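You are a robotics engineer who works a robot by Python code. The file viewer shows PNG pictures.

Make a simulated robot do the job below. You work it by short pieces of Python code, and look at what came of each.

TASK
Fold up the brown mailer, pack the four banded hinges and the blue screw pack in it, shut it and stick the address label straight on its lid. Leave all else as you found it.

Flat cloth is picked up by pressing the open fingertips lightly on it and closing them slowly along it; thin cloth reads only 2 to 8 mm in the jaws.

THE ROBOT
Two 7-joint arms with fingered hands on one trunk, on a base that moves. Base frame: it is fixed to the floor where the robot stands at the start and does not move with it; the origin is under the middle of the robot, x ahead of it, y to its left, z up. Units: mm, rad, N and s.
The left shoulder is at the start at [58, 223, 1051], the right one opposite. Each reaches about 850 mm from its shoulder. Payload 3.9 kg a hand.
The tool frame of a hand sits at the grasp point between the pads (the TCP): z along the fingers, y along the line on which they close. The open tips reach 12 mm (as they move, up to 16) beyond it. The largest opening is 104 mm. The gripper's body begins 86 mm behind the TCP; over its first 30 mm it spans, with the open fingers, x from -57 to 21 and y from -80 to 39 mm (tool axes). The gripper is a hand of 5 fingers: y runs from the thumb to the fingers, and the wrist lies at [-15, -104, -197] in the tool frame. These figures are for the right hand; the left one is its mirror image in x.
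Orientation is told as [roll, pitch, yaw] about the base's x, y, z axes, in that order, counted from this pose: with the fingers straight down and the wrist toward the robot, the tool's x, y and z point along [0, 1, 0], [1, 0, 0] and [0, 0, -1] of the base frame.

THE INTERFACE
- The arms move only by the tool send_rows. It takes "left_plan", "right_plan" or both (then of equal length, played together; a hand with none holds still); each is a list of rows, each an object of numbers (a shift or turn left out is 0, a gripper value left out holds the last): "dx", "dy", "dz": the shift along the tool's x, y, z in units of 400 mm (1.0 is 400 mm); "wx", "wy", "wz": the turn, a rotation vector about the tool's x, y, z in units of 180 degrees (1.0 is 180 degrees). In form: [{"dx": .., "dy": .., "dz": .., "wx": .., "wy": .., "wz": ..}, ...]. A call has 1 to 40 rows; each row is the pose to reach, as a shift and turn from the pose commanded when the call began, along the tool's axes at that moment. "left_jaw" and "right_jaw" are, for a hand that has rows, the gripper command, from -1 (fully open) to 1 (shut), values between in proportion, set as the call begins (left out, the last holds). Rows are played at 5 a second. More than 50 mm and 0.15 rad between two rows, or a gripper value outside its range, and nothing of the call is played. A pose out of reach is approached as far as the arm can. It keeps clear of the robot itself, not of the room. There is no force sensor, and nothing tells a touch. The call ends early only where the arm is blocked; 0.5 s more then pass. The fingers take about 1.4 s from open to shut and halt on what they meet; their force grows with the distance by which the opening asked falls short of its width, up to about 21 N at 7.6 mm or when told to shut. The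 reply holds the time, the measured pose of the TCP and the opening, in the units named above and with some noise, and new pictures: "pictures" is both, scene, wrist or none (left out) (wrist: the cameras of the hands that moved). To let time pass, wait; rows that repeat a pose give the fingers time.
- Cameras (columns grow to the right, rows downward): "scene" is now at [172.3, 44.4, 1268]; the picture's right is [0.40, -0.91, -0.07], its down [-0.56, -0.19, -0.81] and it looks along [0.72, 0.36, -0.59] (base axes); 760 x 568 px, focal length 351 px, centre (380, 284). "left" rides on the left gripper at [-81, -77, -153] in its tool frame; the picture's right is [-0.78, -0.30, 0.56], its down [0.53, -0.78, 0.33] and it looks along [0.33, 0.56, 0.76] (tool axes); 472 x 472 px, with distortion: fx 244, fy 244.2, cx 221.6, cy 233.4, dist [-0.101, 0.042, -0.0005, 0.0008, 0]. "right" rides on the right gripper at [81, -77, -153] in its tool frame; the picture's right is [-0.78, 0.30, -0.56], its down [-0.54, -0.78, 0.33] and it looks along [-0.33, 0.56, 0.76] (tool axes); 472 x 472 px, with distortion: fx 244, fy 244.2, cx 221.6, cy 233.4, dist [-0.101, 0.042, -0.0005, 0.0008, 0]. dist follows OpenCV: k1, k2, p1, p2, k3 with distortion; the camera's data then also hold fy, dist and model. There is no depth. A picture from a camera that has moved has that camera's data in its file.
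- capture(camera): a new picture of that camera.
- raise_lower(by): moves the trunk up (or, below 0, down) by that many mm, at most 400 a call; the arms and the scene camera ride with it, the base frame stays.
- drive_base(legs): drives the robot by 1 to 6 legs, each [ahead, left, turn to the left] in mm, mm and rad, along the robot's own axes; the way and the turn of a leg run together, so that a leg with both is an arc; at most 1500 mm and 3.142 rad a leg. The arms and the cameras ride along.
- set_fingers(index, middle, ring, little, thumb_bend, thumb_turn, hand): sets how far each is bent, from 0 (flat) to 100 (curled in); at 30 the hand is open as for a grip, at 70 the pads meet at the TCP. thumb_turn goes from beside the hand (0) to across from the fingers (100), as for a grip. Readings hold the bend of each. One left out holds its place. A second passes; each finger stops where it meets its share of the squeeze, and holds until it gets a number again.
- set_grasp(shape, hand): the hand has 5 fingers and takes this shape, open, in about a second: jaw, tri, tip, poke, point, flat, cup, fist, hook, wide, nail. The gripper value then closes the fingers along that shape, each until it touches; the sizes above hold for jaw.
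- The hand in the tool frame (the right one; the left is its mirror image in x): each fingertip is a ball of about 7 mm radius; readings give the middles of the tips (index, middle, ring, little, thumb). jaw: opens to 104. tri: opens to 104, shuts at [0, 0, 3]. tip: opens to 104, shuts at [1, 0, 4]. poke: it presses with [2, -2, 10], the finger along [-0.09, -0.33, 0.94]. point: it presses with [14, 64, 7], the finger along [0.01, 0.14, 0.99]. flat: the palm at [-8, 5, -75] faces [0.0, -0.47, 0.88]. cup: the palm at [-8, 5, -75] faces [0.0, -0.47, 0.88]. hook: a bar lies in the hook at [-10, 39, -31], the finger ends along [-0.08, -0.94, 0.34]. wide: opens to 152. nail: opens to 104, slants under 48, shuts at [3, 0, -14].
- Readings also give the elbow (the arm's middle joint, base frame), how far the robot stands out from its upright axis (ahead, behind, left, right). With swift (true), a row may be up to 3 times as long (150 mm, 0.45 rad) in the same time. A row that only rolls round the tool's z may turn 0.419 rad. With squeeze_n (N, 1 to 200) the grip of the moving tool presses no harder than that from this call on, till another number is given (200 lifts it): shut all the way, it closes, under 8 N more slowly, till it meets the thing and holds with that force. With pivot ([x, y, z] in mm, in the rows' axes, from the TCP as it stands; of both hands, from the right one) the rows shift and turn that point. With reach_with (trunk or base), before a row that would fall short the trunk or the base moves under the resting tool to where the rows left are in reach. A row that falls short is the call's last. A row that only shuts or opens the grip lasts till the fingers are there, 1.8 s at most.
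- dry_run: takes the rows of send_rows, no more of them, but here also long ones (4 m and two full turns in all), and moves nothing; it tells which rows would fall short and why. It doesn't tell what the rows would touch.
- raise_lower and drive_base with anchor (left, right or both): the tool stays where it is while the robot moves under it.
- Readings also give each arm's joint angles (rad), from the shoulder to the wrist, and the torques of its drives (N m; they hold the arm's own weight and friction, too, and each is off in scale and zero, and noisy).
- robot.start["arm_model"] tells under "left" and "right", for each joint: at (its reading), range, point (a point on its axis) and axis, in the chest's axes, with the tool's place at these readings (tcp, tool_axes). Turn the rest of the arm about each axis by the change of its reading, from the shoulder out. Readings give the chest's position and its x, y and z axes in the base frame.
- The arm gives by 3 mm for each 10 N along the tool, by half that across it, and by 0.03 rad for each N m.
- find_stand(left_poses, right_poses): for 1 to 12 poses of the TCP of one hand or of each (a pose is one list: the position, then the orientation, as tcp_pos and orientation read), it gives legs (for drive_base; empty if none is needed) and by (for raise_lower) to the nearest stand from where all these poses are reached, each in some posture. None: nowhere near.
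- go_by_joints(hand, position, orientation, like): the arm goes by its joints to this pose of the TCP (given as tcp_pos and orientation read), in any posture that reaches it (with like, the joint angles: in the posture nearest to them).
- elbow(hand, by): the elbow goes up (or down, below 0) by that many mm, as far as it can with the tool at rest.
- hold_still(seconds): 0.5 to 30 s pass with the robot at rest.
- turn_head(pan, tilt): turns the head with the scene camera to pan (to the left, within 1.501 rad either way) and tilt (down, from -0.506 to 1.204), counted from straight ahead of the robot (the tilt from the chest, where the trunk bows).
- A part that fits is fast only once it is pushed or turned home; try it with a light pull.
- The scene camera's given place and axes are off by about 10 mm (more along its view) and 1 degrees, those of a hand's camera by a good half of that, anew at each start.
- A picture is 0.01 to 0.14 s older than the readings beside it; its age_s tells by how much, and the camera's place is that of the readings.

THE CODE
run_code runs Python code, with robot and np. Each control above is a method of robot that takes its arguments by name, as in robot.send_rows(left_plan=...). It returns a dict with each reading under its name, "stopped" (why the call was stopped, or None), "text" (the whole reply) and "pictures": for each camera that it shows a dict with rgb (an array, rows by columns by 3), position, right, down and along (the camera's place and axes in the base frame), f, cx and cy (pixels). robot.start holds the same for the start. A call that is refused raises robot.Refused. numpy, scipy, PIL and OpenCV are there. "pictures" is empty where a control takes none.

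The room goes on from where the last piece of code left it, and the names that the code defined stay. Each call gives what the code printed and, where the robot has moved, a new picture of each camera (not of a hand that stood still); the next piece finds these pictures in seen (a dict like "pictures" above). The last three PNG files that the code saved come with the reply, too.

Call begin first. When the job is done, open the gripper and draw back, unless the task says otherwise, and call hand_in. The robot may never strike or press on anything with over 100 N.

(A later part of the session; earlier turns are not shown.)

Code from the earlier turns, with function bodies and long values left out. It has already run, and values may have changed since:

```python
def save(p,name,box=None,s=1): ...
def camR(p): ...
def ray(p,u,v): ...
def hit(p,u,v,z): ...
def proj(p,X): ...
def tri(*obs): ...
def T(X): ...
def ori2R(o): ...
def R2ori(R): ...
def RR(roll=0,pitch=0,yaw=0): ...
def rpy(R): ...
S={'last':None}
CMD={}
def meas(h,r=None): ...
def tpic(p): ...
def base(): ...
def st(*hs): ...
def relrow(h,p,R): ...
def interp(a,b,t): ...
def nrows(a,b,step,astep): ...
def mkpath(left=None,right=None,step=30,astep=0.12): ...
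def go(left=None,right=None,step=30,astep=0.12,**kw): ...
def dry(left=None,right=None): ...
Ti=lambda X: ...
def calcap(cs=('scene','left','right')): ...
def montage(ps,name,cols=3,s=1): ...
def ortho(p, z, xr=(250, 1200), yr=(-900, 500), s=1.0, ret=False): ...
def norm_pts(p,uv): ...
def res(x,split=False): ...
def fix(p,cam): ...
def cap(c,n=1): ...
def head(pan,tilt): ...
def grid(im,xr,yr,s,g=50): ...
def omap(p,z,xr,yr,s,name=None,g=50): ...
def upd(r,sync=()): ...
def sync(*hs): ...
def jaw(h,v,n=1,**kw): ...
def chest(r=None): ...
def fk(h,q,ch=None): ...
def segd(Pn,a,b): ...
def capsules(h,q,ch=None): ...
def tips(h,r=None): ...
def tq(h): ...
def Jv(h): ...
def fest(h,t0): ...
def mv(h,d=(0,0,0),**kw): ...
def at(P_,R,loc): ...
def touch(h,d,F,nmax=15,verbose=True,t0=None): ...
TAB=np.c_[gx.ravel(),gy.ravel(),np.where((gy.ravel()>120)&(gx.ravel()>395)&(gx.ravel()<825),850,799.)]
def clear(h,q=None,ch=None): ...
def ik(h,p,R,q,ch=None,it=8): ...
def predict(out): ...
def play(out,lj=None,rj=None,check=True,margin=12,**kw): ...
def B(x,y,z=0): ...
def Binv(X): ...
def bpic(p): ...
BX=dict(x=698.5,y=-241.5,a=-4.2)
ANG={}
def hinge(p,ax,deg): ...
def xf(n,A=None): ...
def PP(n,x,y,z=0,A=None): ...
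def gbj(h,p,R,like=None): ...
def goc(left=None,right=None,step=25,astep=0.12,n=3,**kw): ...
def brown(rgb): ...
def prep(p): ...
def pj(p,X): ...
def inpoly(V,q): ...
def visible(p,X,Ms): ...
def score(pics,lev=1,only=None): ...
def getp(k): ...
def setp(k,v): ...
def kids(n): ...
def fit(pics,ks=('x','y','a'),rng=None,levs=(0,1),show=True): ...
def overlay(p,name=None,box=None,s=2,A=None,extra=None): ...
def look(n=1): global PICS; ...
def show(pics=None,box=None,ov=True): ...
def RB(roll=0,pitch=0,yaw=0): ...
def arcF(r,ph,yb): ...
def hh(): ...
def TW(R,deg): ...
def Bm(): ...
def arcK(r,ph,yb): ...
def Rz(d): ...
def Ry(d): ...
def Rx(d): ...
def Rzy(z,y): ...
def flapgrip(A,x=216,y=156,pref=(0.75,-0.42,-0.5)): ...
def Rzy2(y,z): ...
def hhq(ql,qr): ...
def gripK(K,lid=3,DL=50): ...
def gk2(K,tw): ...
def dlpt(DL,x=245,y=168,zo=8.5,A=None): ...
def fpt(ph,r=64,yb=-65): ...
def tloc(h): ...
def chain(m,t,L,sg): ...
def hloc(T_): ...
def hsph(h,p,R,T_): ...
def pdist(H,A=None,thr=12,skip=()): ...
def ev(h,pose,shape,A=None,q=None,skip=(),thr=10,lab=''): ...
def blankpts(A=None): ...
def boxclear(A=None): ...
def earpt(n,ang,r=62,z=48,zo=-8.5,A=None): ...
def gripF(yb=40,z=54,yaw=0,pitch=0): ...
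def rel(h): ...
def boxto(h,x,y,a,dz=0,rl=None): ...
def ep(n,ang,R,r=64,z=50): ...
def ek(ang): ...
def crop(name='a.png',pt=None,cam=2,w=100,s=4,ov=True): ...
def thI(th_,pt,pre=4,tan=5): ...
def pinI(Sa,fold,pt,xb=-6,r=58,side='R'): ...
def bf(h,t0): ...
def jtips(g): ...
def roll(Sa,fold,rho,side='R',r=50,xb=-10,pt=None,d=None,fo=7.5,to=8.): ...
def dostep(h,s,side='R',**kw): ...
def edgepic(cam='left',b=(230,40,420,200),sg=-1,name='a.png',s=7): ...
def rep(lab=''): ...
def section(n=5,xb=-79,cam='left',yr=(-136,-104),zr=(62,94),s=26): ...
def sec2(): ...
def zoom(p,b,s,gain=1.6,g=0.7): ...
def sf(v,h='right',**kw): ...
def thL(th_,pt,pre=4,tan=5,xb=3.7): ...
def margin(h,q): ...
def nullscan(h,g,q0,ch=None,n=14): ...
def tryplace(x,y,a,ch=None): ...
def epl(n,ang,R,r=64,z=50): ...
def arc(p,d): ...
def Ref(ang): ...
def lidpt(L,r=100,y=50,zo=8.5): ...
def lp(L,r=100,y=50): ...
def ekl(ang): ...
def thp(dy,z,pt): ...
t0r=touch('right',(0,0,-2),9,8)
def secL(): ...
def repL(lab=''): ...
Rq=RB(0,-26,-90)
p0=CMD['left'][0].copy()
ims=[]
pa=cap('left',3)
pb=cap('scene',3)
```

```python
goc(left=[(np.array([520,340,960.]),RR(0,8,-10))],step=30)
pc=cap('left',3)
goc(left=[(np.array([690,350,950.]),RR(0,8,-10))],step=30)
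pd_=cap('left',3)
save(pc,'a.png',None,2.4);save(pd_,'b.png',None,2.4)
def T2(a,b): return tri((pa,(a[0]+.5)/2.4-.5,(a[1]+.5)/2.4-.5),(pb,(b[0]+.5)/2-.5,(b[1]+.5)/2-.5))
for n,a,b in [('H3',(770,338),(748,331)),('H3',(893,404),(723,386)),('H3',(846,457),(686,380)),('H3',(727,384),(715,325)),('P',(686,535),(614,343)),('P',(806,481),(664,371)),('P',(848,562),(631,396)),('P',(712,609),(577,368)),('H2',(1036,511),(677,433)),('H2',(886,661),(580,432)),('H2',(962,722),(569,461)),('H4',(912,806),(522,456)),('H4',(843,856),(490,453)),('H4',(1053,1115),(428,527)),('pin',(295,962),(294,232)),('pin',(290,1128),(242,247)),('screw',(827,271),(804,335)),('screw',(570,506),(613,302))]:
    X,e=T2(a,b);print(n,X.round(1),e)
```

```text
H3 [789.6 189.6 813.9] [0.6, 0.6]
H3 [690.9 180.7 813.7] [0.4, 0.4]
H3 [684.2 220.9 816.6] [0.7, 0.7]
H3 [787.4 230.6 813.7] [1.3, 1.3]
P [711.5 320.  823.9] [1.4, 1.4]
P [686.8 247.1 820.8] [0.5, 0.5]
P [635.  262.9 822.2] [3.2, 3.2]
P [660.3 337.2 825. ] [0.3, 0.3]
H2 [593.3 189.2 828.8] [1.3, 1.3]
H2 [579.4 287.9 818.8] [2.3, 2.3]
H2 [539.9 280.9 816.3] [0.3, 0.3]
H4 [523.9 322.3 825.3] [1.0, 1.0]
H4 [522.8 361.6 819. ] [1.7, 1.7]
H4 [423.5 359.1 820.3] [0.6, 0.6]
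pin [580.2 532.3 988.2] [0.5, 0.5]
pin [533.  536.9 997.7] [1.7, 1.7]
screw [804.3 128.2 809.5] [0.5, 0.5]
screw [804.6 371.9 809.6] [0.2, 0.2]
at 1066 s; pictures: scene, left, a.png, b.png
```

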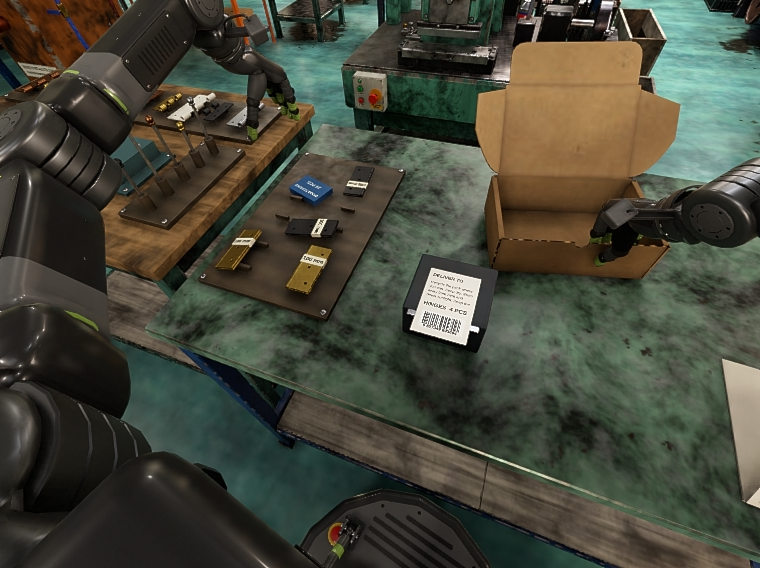

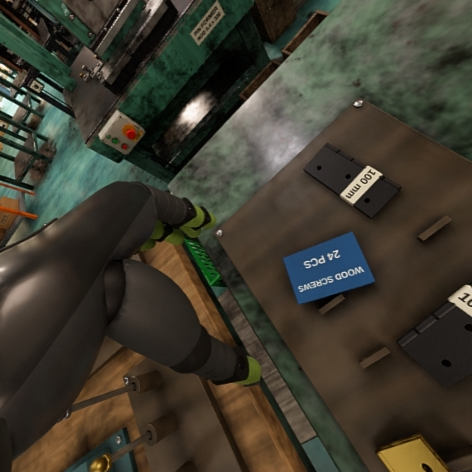

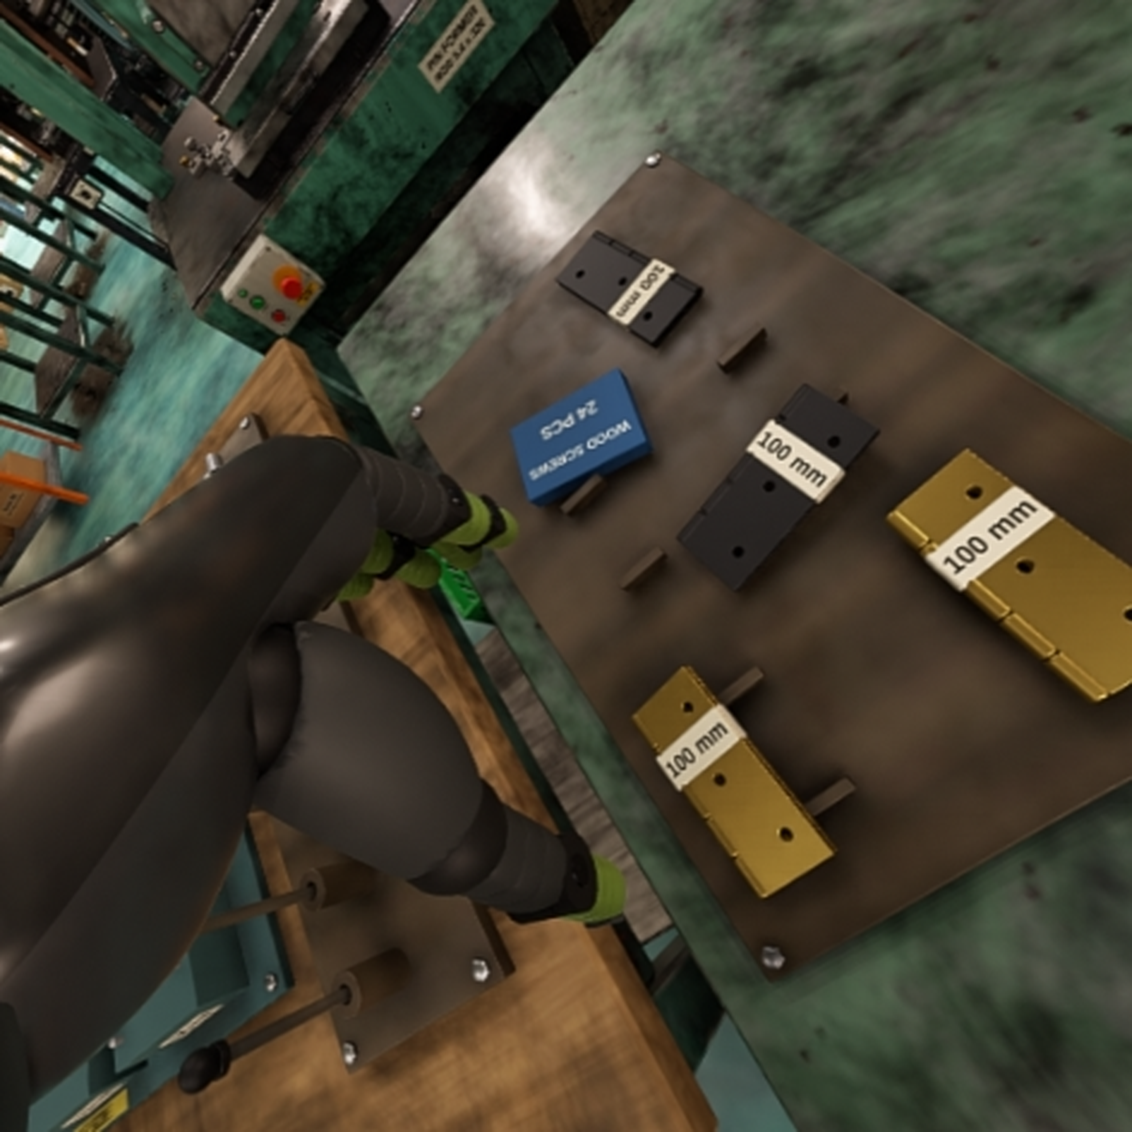

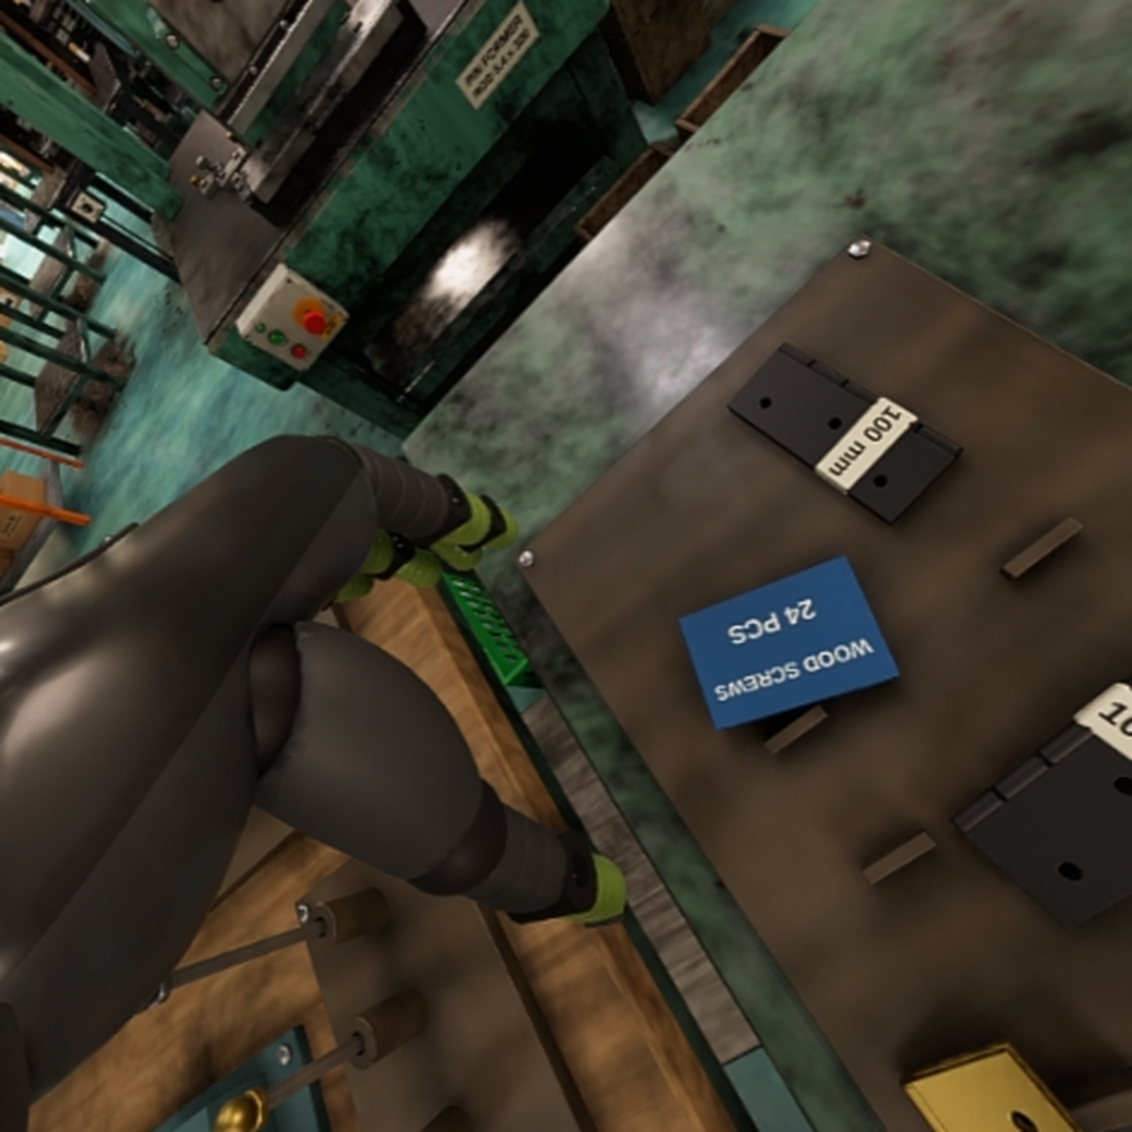

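```python
def TT(**k):
    V={'a':(pa,2.4),'b':(pb,2),'c':(pc,2.4),'d':(pd_,2.4)}
    return tri(*[(V[n][0],(u[0]+.5)/V[n][1]-.5,(u[1]+.5)/V[n][1]-.5) for n,u in k.items()])
OBS={'H3':[dict(a=(770,338),b=(748,331),c=(597,230),d=(784,342)),dict(a=(893,404),b=(723,386),c=(702,290),d=(962,451)),dict(a=(846,457),b=(686,380),c=(655,345),d=(891,522)),dict(a=(727,384),b=(715,325),c=(556,280),d=(727,408))],
'P':[dict(a=(686,535),b=(614,343),c=(511,427),d=(680,618)),dict(a=(806,481),b=(664,371),c=(621,369),d=(845,556)),dict(a=(848,562),c=(652,451),d=(900,677)),dict(a=(712,609),b=(577,368),c=(533,502),d=(719,730))],
'H2':[dict(a=(1036,511),b=(677,433),c=(805,383)),dict(a=(886,661),b=(580,432),c=(678,538),d=(953,822)),dict(a=(962,722),b=(569,461),c=(737,589),d=(1071,928)),dict(b=(665,466),c=(879,431))],
'H4':[dict(a=(912,806),b=(522,456),c=(685,666),d=(1006,1042)),dict(a=(843,856),b=(490,453),c=(632,717),d=(904,1084)),dict(a=(1053,1115),b=(428,527),c=(763,897)),dict(b=(461,532),c=(835,851))],
'H1':[dict(b=(664,493),c=(970,449)),dict(b=(620,485),c=(888,517)),dict(b=(570,569),c=(1098,701))],
'rib':[dict(a=(973,445),c=(765,329),d=(1078,521)),dict(a=(922,483),c=(720,363),d=(1003,571)),dict(a=(868,674),c=(660,550),d=(930,836)),dict(a=(822,708),c=(622,585),d=(866,877)),dict(a=(792,591),c=(600,478),d=(824,710)),dict(a=(748,621),c=(563,510),d=(768,748)),dict(a=(1001,820),b=(536,484),c=(759,673)),dict(b=(501,529),c=(850,783))],
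'bench2':[dict(a=(424,423),b=(626,204),c=(285,338))],'pin':[dict(b=(231,320),c=(203,1065))]}
COR={}
for n in OBS:
    COR[n]=[]
    for o in OBS[n]:
        X,e=TT(**o);COR[n].append(X);print(n,X.round(1),e)
    COR[n]=np.array(COR[n])
print(hit(pb,315/2,545/2,COR['bench2'][0][2]))
omap(pc,812,(390,830),(110,400),3,'a.png');omap(pb,812,(390,830),(110,400),3,'b.png')
```

```text
H3 [789.9 189.3 814.1] [0.2, 1.1, 1.2, 0.6]
H3 [690.1 180.  814.1] [1.1, 0.5, 1.4, 0.1]
H3 [684.9 221.1 815.2] [0.7, 1.1, 1.3, 1.1]
H3 [786.6 231.2 813.5] [0.4, 2.2, 0.4, 2.3]
P [711.5 319.7 824. ] [1.6, 1.2, 1.3, 0.8]
P [685.8 246.2 821. ] [1.3, 1.0, 2.0, 0.2]
P [634.4 264.2 811.8] [1.6, 1.1, 0.5]
P [659.7 337.3 824. ] [0.7, 1.3, 2.3, 0.8]
H2 [592.7 188.9 828.8] [1.1, 1.6, 1.0]
H2 [580.3 287.4 817.5] [1.5, 3.2, 1.7, 1.3]
H2 [539.3 280.9 816.5] [0.8, 0.1, 0.9, 0.9]
H2 [550.9 183.  826.1] [1.5, 1.5]
H4 [523.8 322.8 824.9] [0.6, 1.3, 0.7, 0.3]
H4 [522.4 362.3 818.7] [1.0, 2.4, 1.2, 0.8]
H4 [423.1 358.8 820.5] [0.8, 0.5, 0.6]
H4 [423.2 319.7 828. ] [0.5, 0.5]
H1 [517.  167.2 829.8] [0.9, 0.9]
H1 [516.1 210.3 828.7] [0.3, 0.3]
H1 [417.9 208.5 825.8] [0.3, 0.3]
rib [641.4 174.3 811.9] [1.0, 0.7, 0.4]
rib [642.9 205.8 814.4] [0.7, 1.5, 0.9]
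rib [581.6 297.3 817.1] [0.1, 0.1, 0.2]
rib [581.4 326.2 816.7] [0.4, 0.9, 1.1]
rib [641.1 296.9 816.9] [0.3, 0.1, 0.3]
rib [642.4 326.2 818.1] [0.8, 0.6, 0.5]
rib [501.6 297.6 815.9] [0.7, 2.0, 1.3]
rib [441.8 296.8 818.4] [1.6, 1.6]
bench2 [968.5 428.6 843. ] [1.1, 0.9, 1.8]
pin [483.1 533.  961.6] [0.0, 0.0]
[362.559 419.188 842.957]
at 1066 s; pictures: a.png, b.png
```

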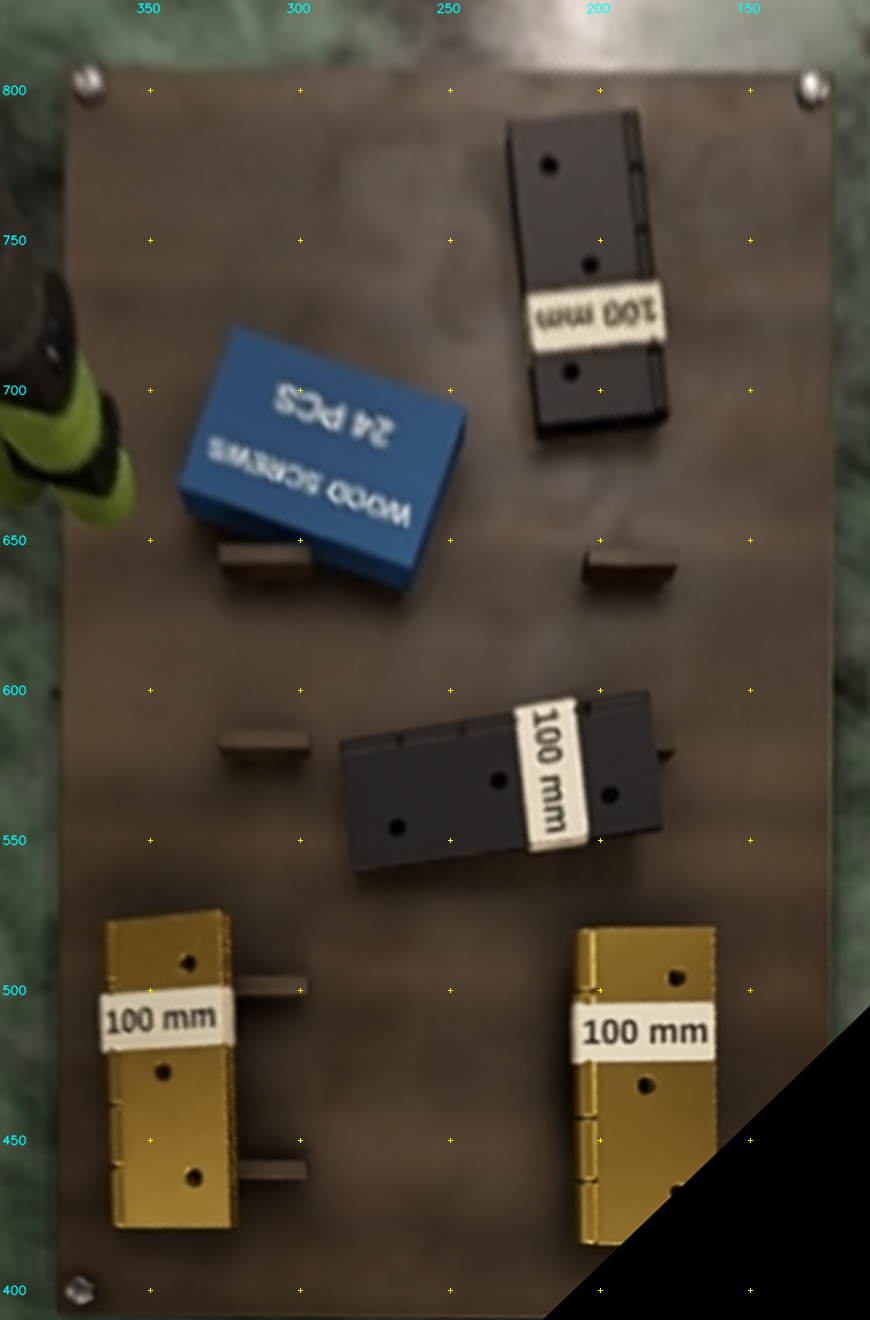

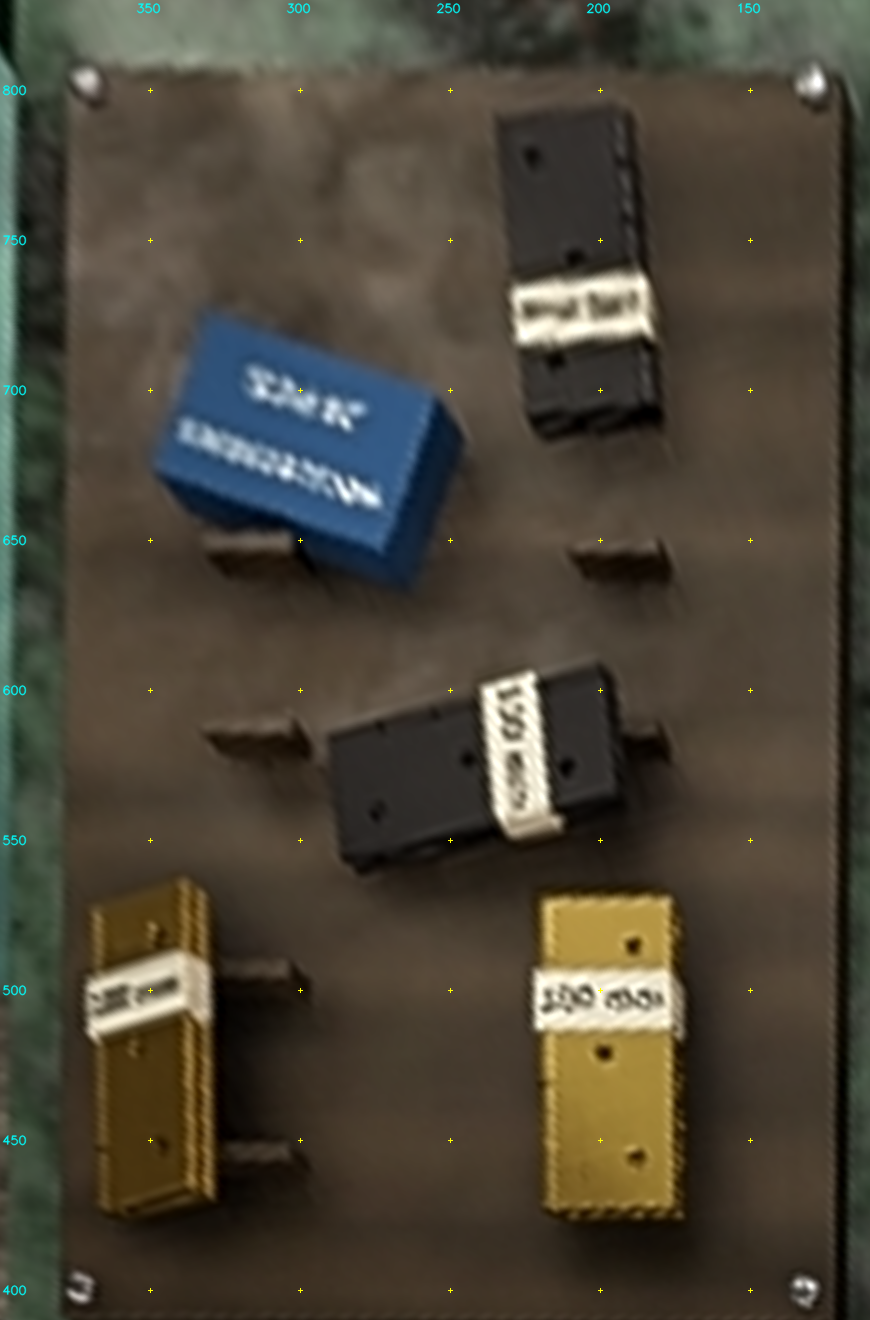

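```python
ps=robot.start['pictures'];print(list(ps))
p0_=fix(tpic(ps['scene']),'scene')
save(p0_,'a.png',None,2)
try: omap(p0_,812,(390,830),(110,400),2,'b.png')
except Exception as e: print(e)
```

```text
['scene', 'right', 'left']
at 1066 s; pictures: a.png, b.png
```

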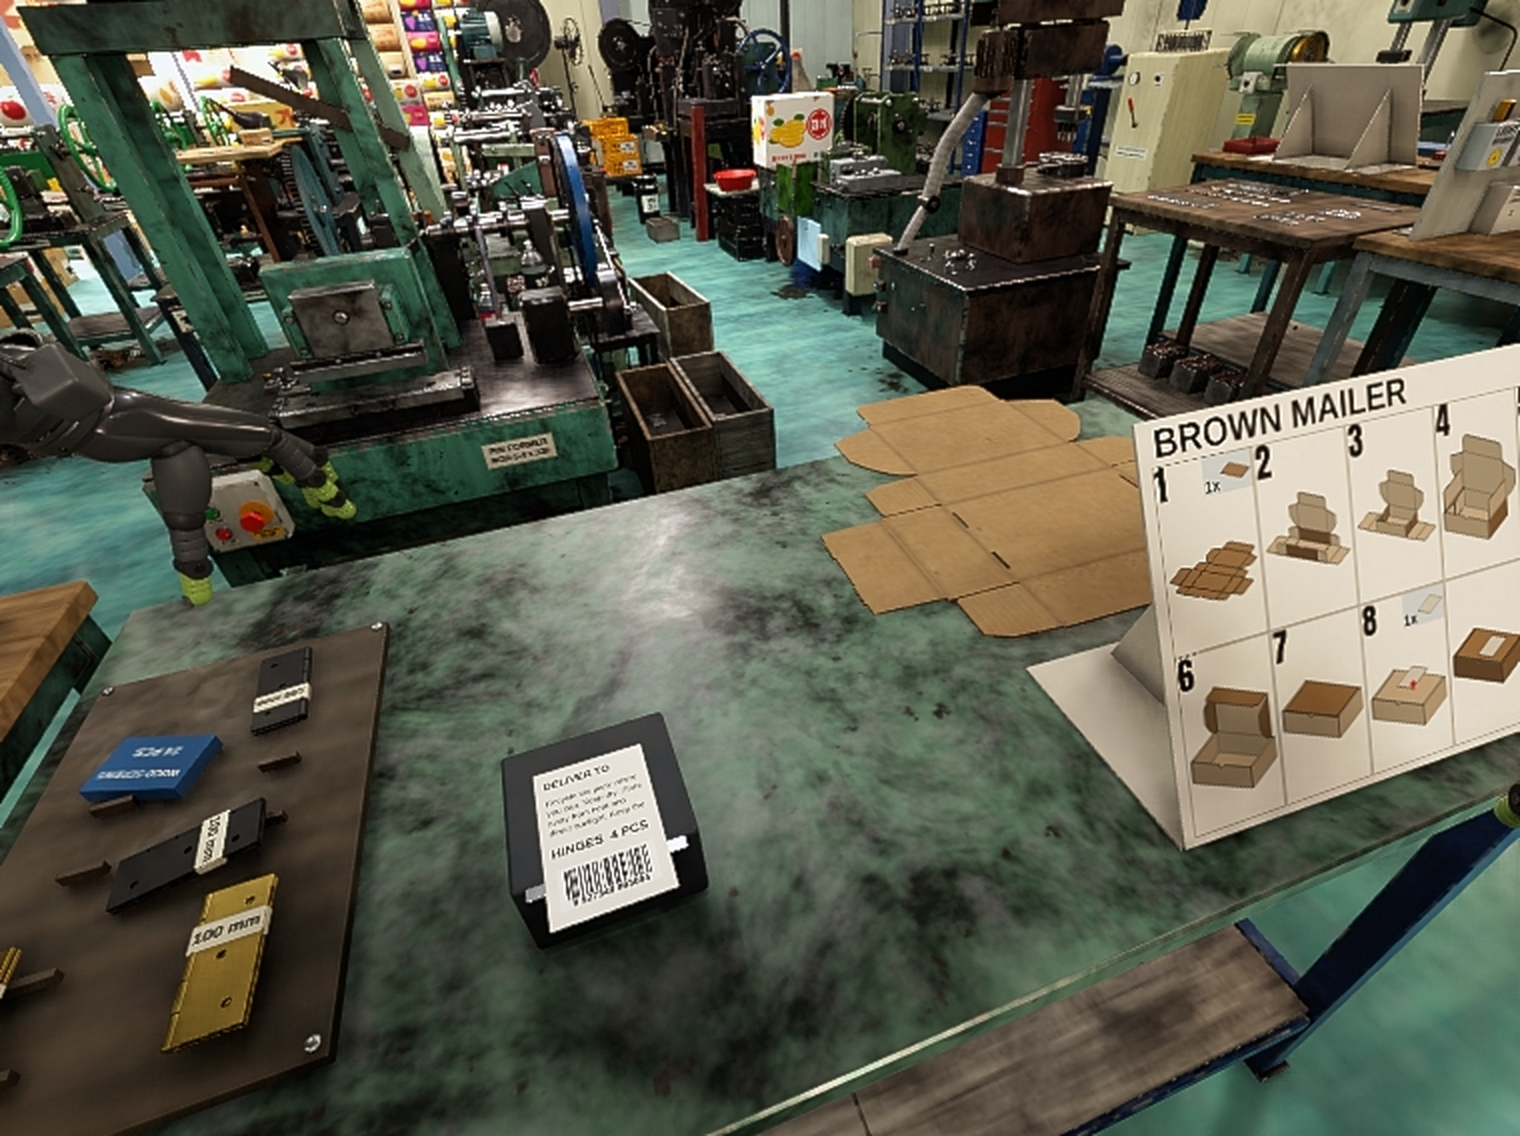

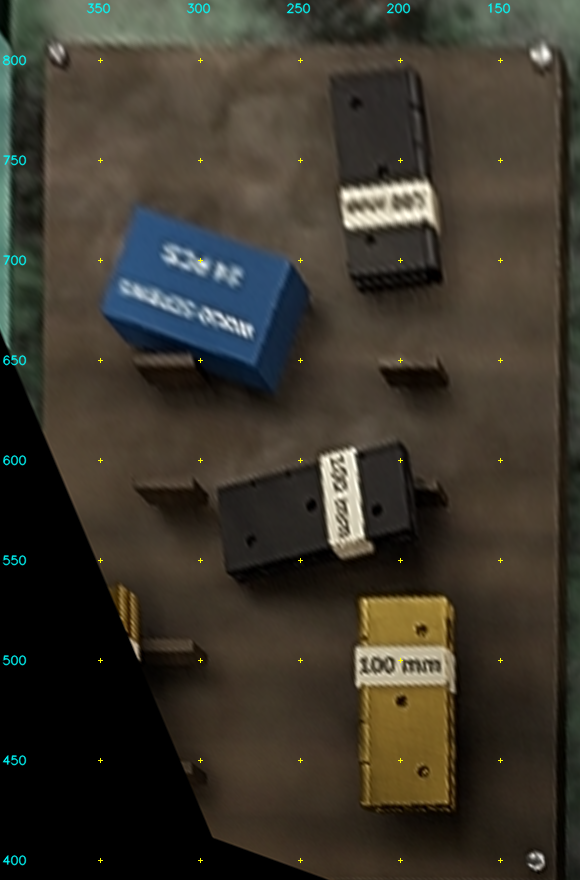

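```python
PINS=np.array([[x,535,z] for x in (483,533,580,627,674) for z in np.arange(850,1010,12)],float)
B2=np.array([[x,y,845] for x in np.arange(362,970,20) for y in (422,450,480,520)],float)
TAB0=TAB.copy();TAB=np.r_[TAB0[TAB0[:,2]<800],[[x,y,830] for x in np.arange(410,800,20) for y in np.arange(165,370,20)],PINS,B2]
ITEM={'H1':((467.5,188,824),0),'H2':((566,235,818),97),'H3':((738,205.5,811),5.5),'H4':((473,341,817),2),'P':((673,293,815),70.7)}
q0=np.array([1.6,1.0,-1.2,1.5,1.7,-1.2,-0.4])
for n,(c,yw) in ITEM.items():
    q,e=ik('left',np.array(c)+[0,0,4],RR(0,0,yw-90),q0,it=80);print(n,round(e,3),q.round(1),clear('left',q),fk('left',q)[2][3].round())
BXs=dict(BX)
for w in [(675,-70,15),(670,-60,8),(665,-80,20)]:
    BX.update(x=w[0],y=w[1],a=w[2]);print(w,boxclear())
    for yb in (60,0,-57):
        for z in (15,110):
            q,e=ik('left',B(8,yb,z),RB(0,0,-90),q0,it=80);print('  ',yb,z,round(e,3),q.round(1),clear('left',q),pdist(hsph('left',B(8,yb,z),RB(0,0,-90),jtips(0.0)),thr=8))
BX.update(BXs)
```

```text
H1 0.0 [ 1.2  1.5 -1.2  1.8  2.1 -1.2 -1.2] [591 147  41] [ 211.  420. 1068.]
H2 0.0 [ 1.3  1.4 -1.4  1.9  0.9 -1.   1. ] [561 143  36] [ 221.  416. 1069.]
H3 0.16 [ 1.6  0.5 -1.1  0.   1.8 -1.6 -1.8] [569 196  39] [ 415.  195. 1060.]
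H4 0.0 [ 1.2  1.5 -1.3  1.4  2.3 -1.4 -1.7] [591 298  34] [ 188.  428. 1080.]
P 0.0 [ 1.3  1.2 -1.3  1.2  1.6 -0.8 -0.2] [591 233  33] [ 281.  382. 1047.]
(675, -70, 15) {'card': 256, 'disp': 46, 'tray': 0, 'xmax': 944}
   60 15 0.0 [ 1.4  0.7 -1.3  1.1  1.8 -1.1 -0.8] [474  77  58] {'base': (2, 11), 'TL': (7, 4), 'IL': (5, 4), 'table': (4, 11)}
   60 110 0.0 [ 1.6  0.7 -1.2  1.1  1.8 -1.3 -0.7] [454 155 153] {}
   0 15 0.0 [ 1.4  0.5 -1.3  0.9  1.7 -1.1 -0.8] [428  77  58] {'base': (2, 11), 'table': (4, 11)}
   0 110 0.001 [ 1.6  0.5 -1.2  1.   1.8 -1.2 -0.7] [411 162 152] {}
   -57 15 0.002 [ 1.5  0.3 -1.3  0.7  1.7 -1.1 -0.9] [382  86  58] {'base': (2, 11), 'eKR': (5, 1), 'SR': (7, 1), 'IR': (1, 1), 'table': (4, 11)}
   -57 110 0.001 [ 1.6  0.3 -1.3  0.8  1.7 -1.2 -0.8] [371 157 153] {}
(670, -60, 8) {'card': 262, 'disp': 55, 'tray': 0, 'xmax': 934}
   60 15 0.0 [ 1.4  0.6 -1.3  1.   1.8 -1.2 -1. ] [482  92  58] {'base': (2, 11), 'TL': (7, 4), 'IL': (5, 4), 'table': (4, 11)}
   60 110 0.001 [ 1.6  0.6 -1.2  1.   1.8 -1.3 -0.9] [463 157 153] {}
   0 15 0.0 [ 1.4  0.5 -1.3  0.9  1.8 -1.2 -1. ] [437  79  58] {'base': (2, 11), 'table': (4, 11)}
   0 110 0.001 [ 1.6  0.5 -1.2  0.9  1.8 -1.3 -0.9] [414 163 153] {}
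   -57 15 0.001 [ 1.5  0.3 -1.3  0.7  1.8 -1.2 -1. ] [396  83  58] {'base': (2, 11), 'eKR': (5, 1), 'SR': (7, 1), 'IR': (1, 1), 'table': (4, 11)}
   -57 110 0.0 [ 1.6  0.3 -1.2  0.8  1.8 -1.3 -0.9] [372 159 153] {}
(665, -80, 20) {'card': 245, 'disp': 22, 'tray': 0, 'xmax': 936}
   60 15 0.0 [ 1.4  0.7 -1.3  1.2  1.7 -1.  -0.6] [456  63  58] {'base': (2, 11), 'TL': (7, 4), 'IL': (5, 4), 'table': (4, 11)}
   60 110 0.0 [ 1.5  0.7 -1.3  1.3  1.7 -1.2 -0.6] [439 142 153] {}
   0 15 0.001 [ 1.4  0.5 -1.3  1.1  1.7 -1.  -0.6] [407  69  58] {'base': (2, 11), 'table': (4, 11)}
   0 110 0.0 [ 1.6  0.5 -1.3  1.1  1.7 -1.2 -0.6] [398 158 153] {}
   -57 15 0.001 [ 1.5  0.3 -1.3  0.8  1.7 -1.  -0.7] [363  80  58] {'base': (2, 11), 'eKR': (5, 1), 'SR': (7, 1), 'IR': (1, 1), 'table': (4, 11)}
   -57 110 0.0 [ 1.6  0.3 -1.3  0.9  1.7 -1.2 -0.6] [352 157 153] {}
at 1066 s; pictures: none, as the robot has not moved
```

```python
head(0.2,0.8)
goc(left=[(np.array([560,260,980.]),RR(0,0,-50))],step=30)
t_=bf('right',t0r);print(t_,Binv(meas('right')[0]),rel('right')[0])
go(right=(B(*[rel('right')[0][0],rel('right')[0][1],Binv(meas('right')[0])[2]-1.5]),None),step=4)
RL=rel('right');print(RL[0],rpy(RL[1]),bf('right',t0r))
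for w in [(684,-175,15),(680,-138,15),(676,-102,15)]:
    goc(right=boxto('right',*w,rl=RL),step=8,astep=0.04,n=6);BX.update(x=w[0],y=w[1])
    look();fit(PICS,('x','y','a'),{'a':(0,18)});print(boxclear(),clear('right'),hh())
show(box=(200,0,600,320))
```

```text
[2.7 1.3 2.3] [-78.046 -36.955  49.056] [-76.415 -37.427  45.   ]
[-76.415 -37.427  47.556] [0.    0.    4.369] [ 3.5  0.3 -3. ]
{'x': 698.2, 'y': -190.9, 'a': 0.1} 539.1
{'card': 161, 'disp': 92, 'tray': 141, 'xmax': 952} [ 60 107  94] 384
{'x': 687.0, 'y': -147.8, 'a': 8.0} 577.0
{'card': 192, 'disp': 65, 'tray': 79, 'xmax': 951} [59 96 94] 351
{'x': 682.4, 'y': -111.4, 'a': 7.0} 565.5
{'card': 220, 'disp': 62, 'tray': 45, 'xmax': 945} [67 78 93] 315
at 1088 s; pictures: scene, right, left, a.png, b.png
```

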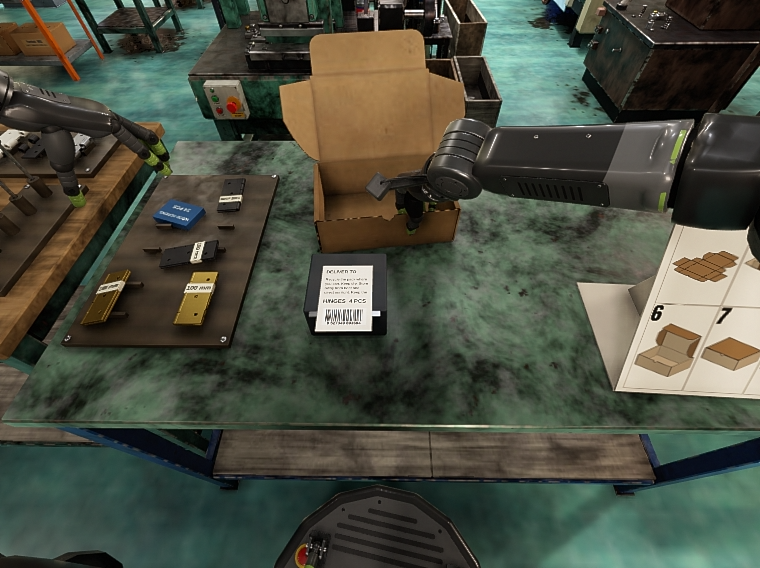

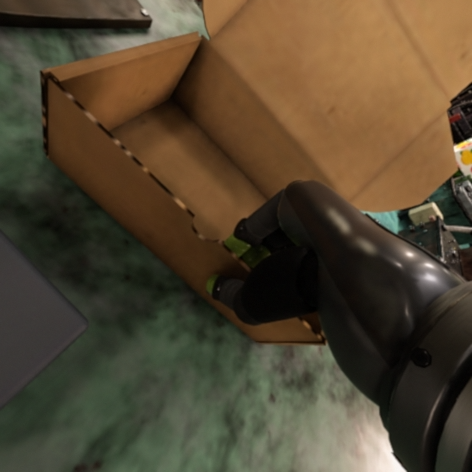

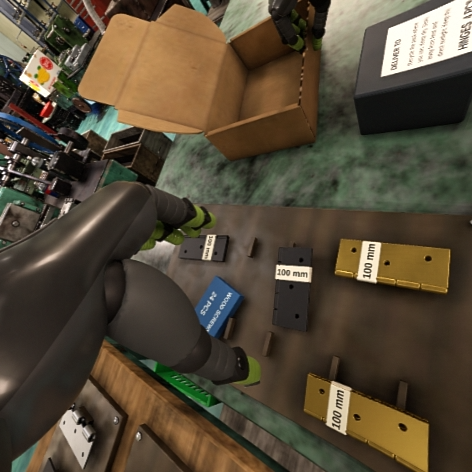

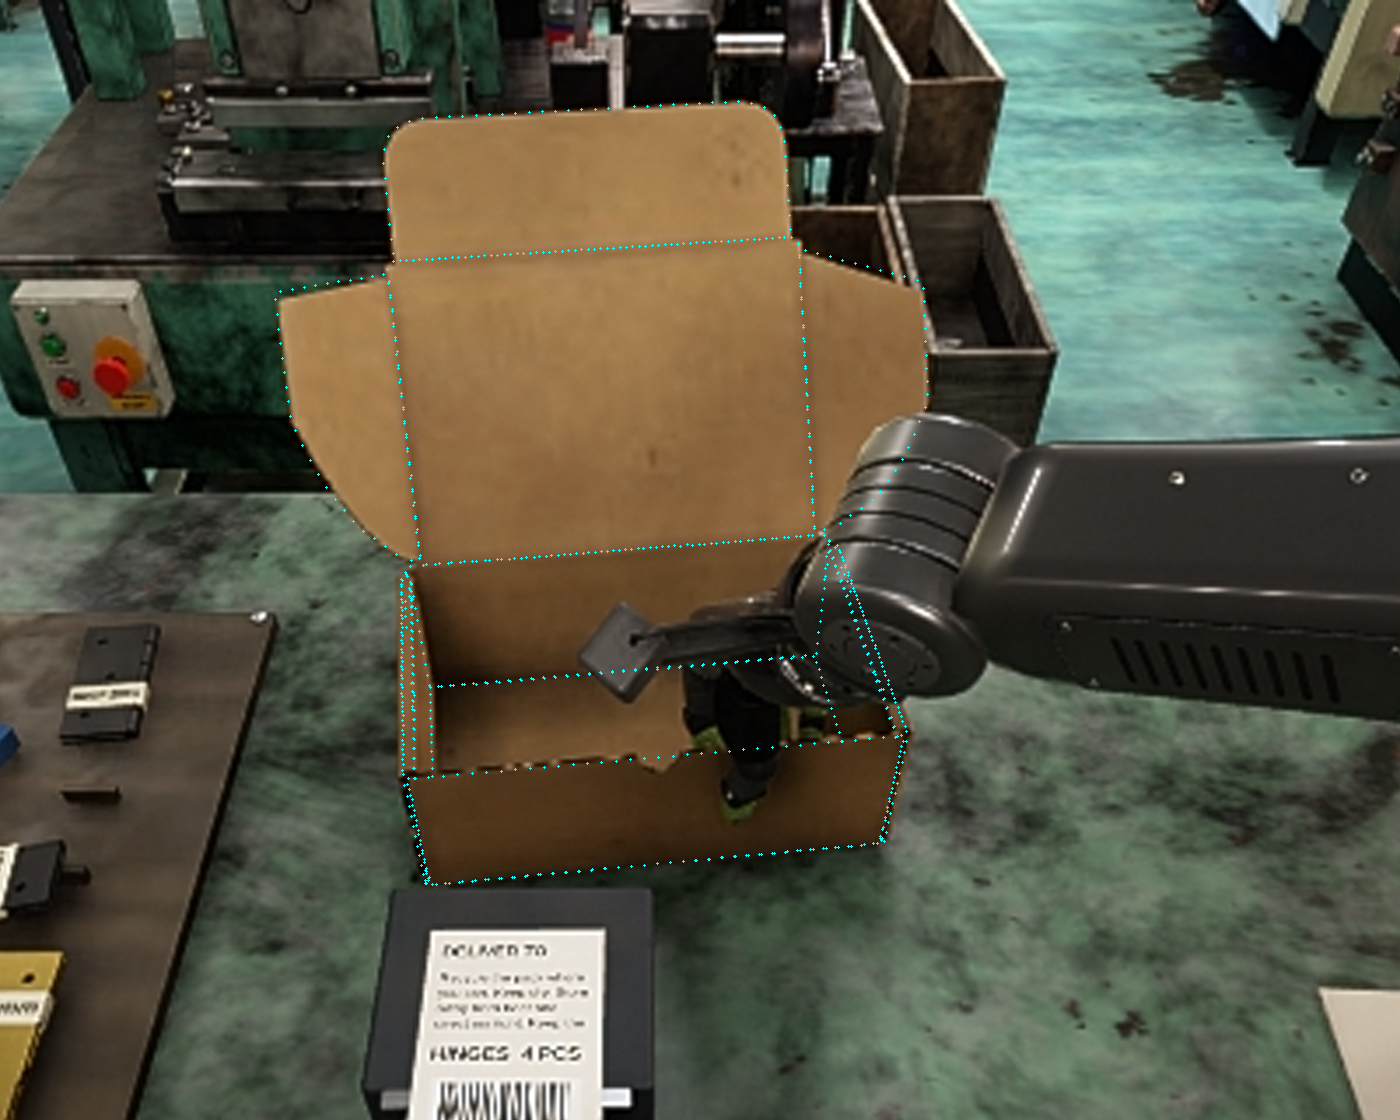

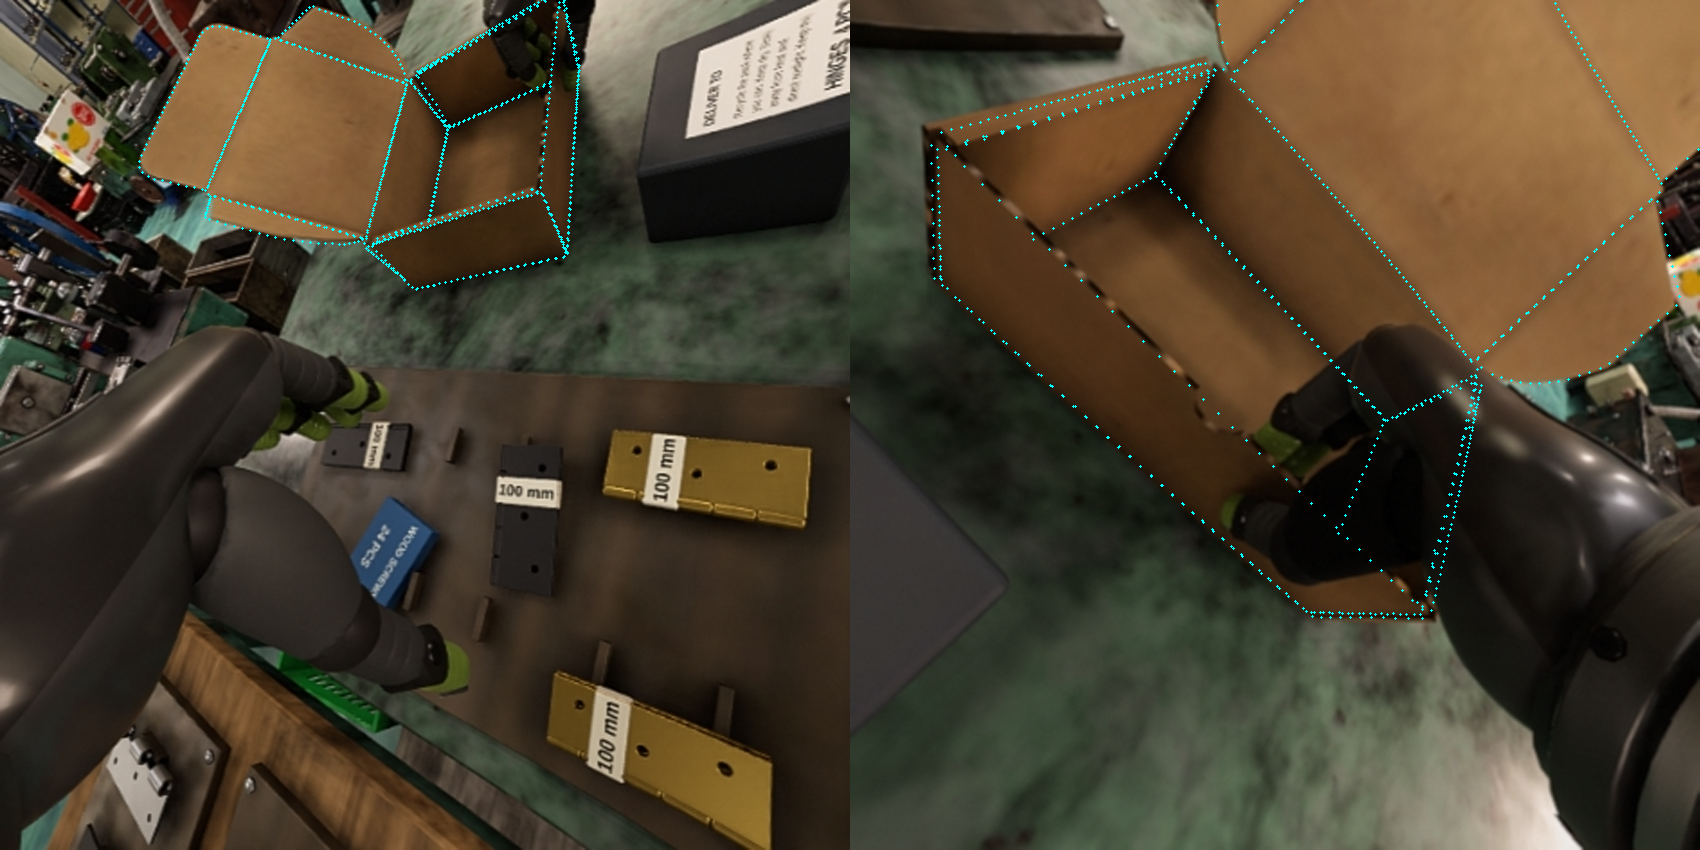

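```python
w=(664,-84,15);goc(right=boxto('right',*w,rl=RL),step=8,astep=0.04,n=6)
jaw('right',0.1,4)
goc(right=[(CMD['right'][0]+[0,0,65],None),(np.array([625,-275,965.]),RR(0,5,10))],step=25)
upd(robot.elbow(hand='right',by=30),())
BX.update(x=670,y=-93)
SBOX=(200,0,600,320)
look();fit(PICS,('x','y','a'),{'a':(0,18)});fit(PICS,('x','y','a','F','K','lid'));print(boxclear(),clear('right'));show()
for yb in (58,0,-54):
    q,e=ik('left',B(8,yb,15),RB(0,0,-90),q0,it=80);print('  ',yb,round(e,3),q.round(1),clear('left',q),hhq(q,S['last']['right_joint angles']))
```

```text
{'x': 669.0, 'y': -93.1, 'a': 7.4} 616.5
{'x': 669.4, 'y': -92.8, 'a': 7.5, 'F': 88.7, 'K': 82.1, 'lid': -34.8} 616.9
{'card': 232, 'disp': 50, 'tray': 25, 'xmax': 931} [106 225 212]
   58 0.002 [ 1.4  0.6 -1.3  1.   1.8 -1.2 -1. ] [453  78  58] 224
   0 0.0 [ 1.5  0.4 -1.3  0.8  1.8 -1.2 -1. ] [410  78  58] 179
   -54 0.0 [ 1.5  0.2 -1.3  0.6  1.8 -1.2 -1. ] [371  83  57] 142
at 1101 s; pictures: scene, right, a.png, b.png
```

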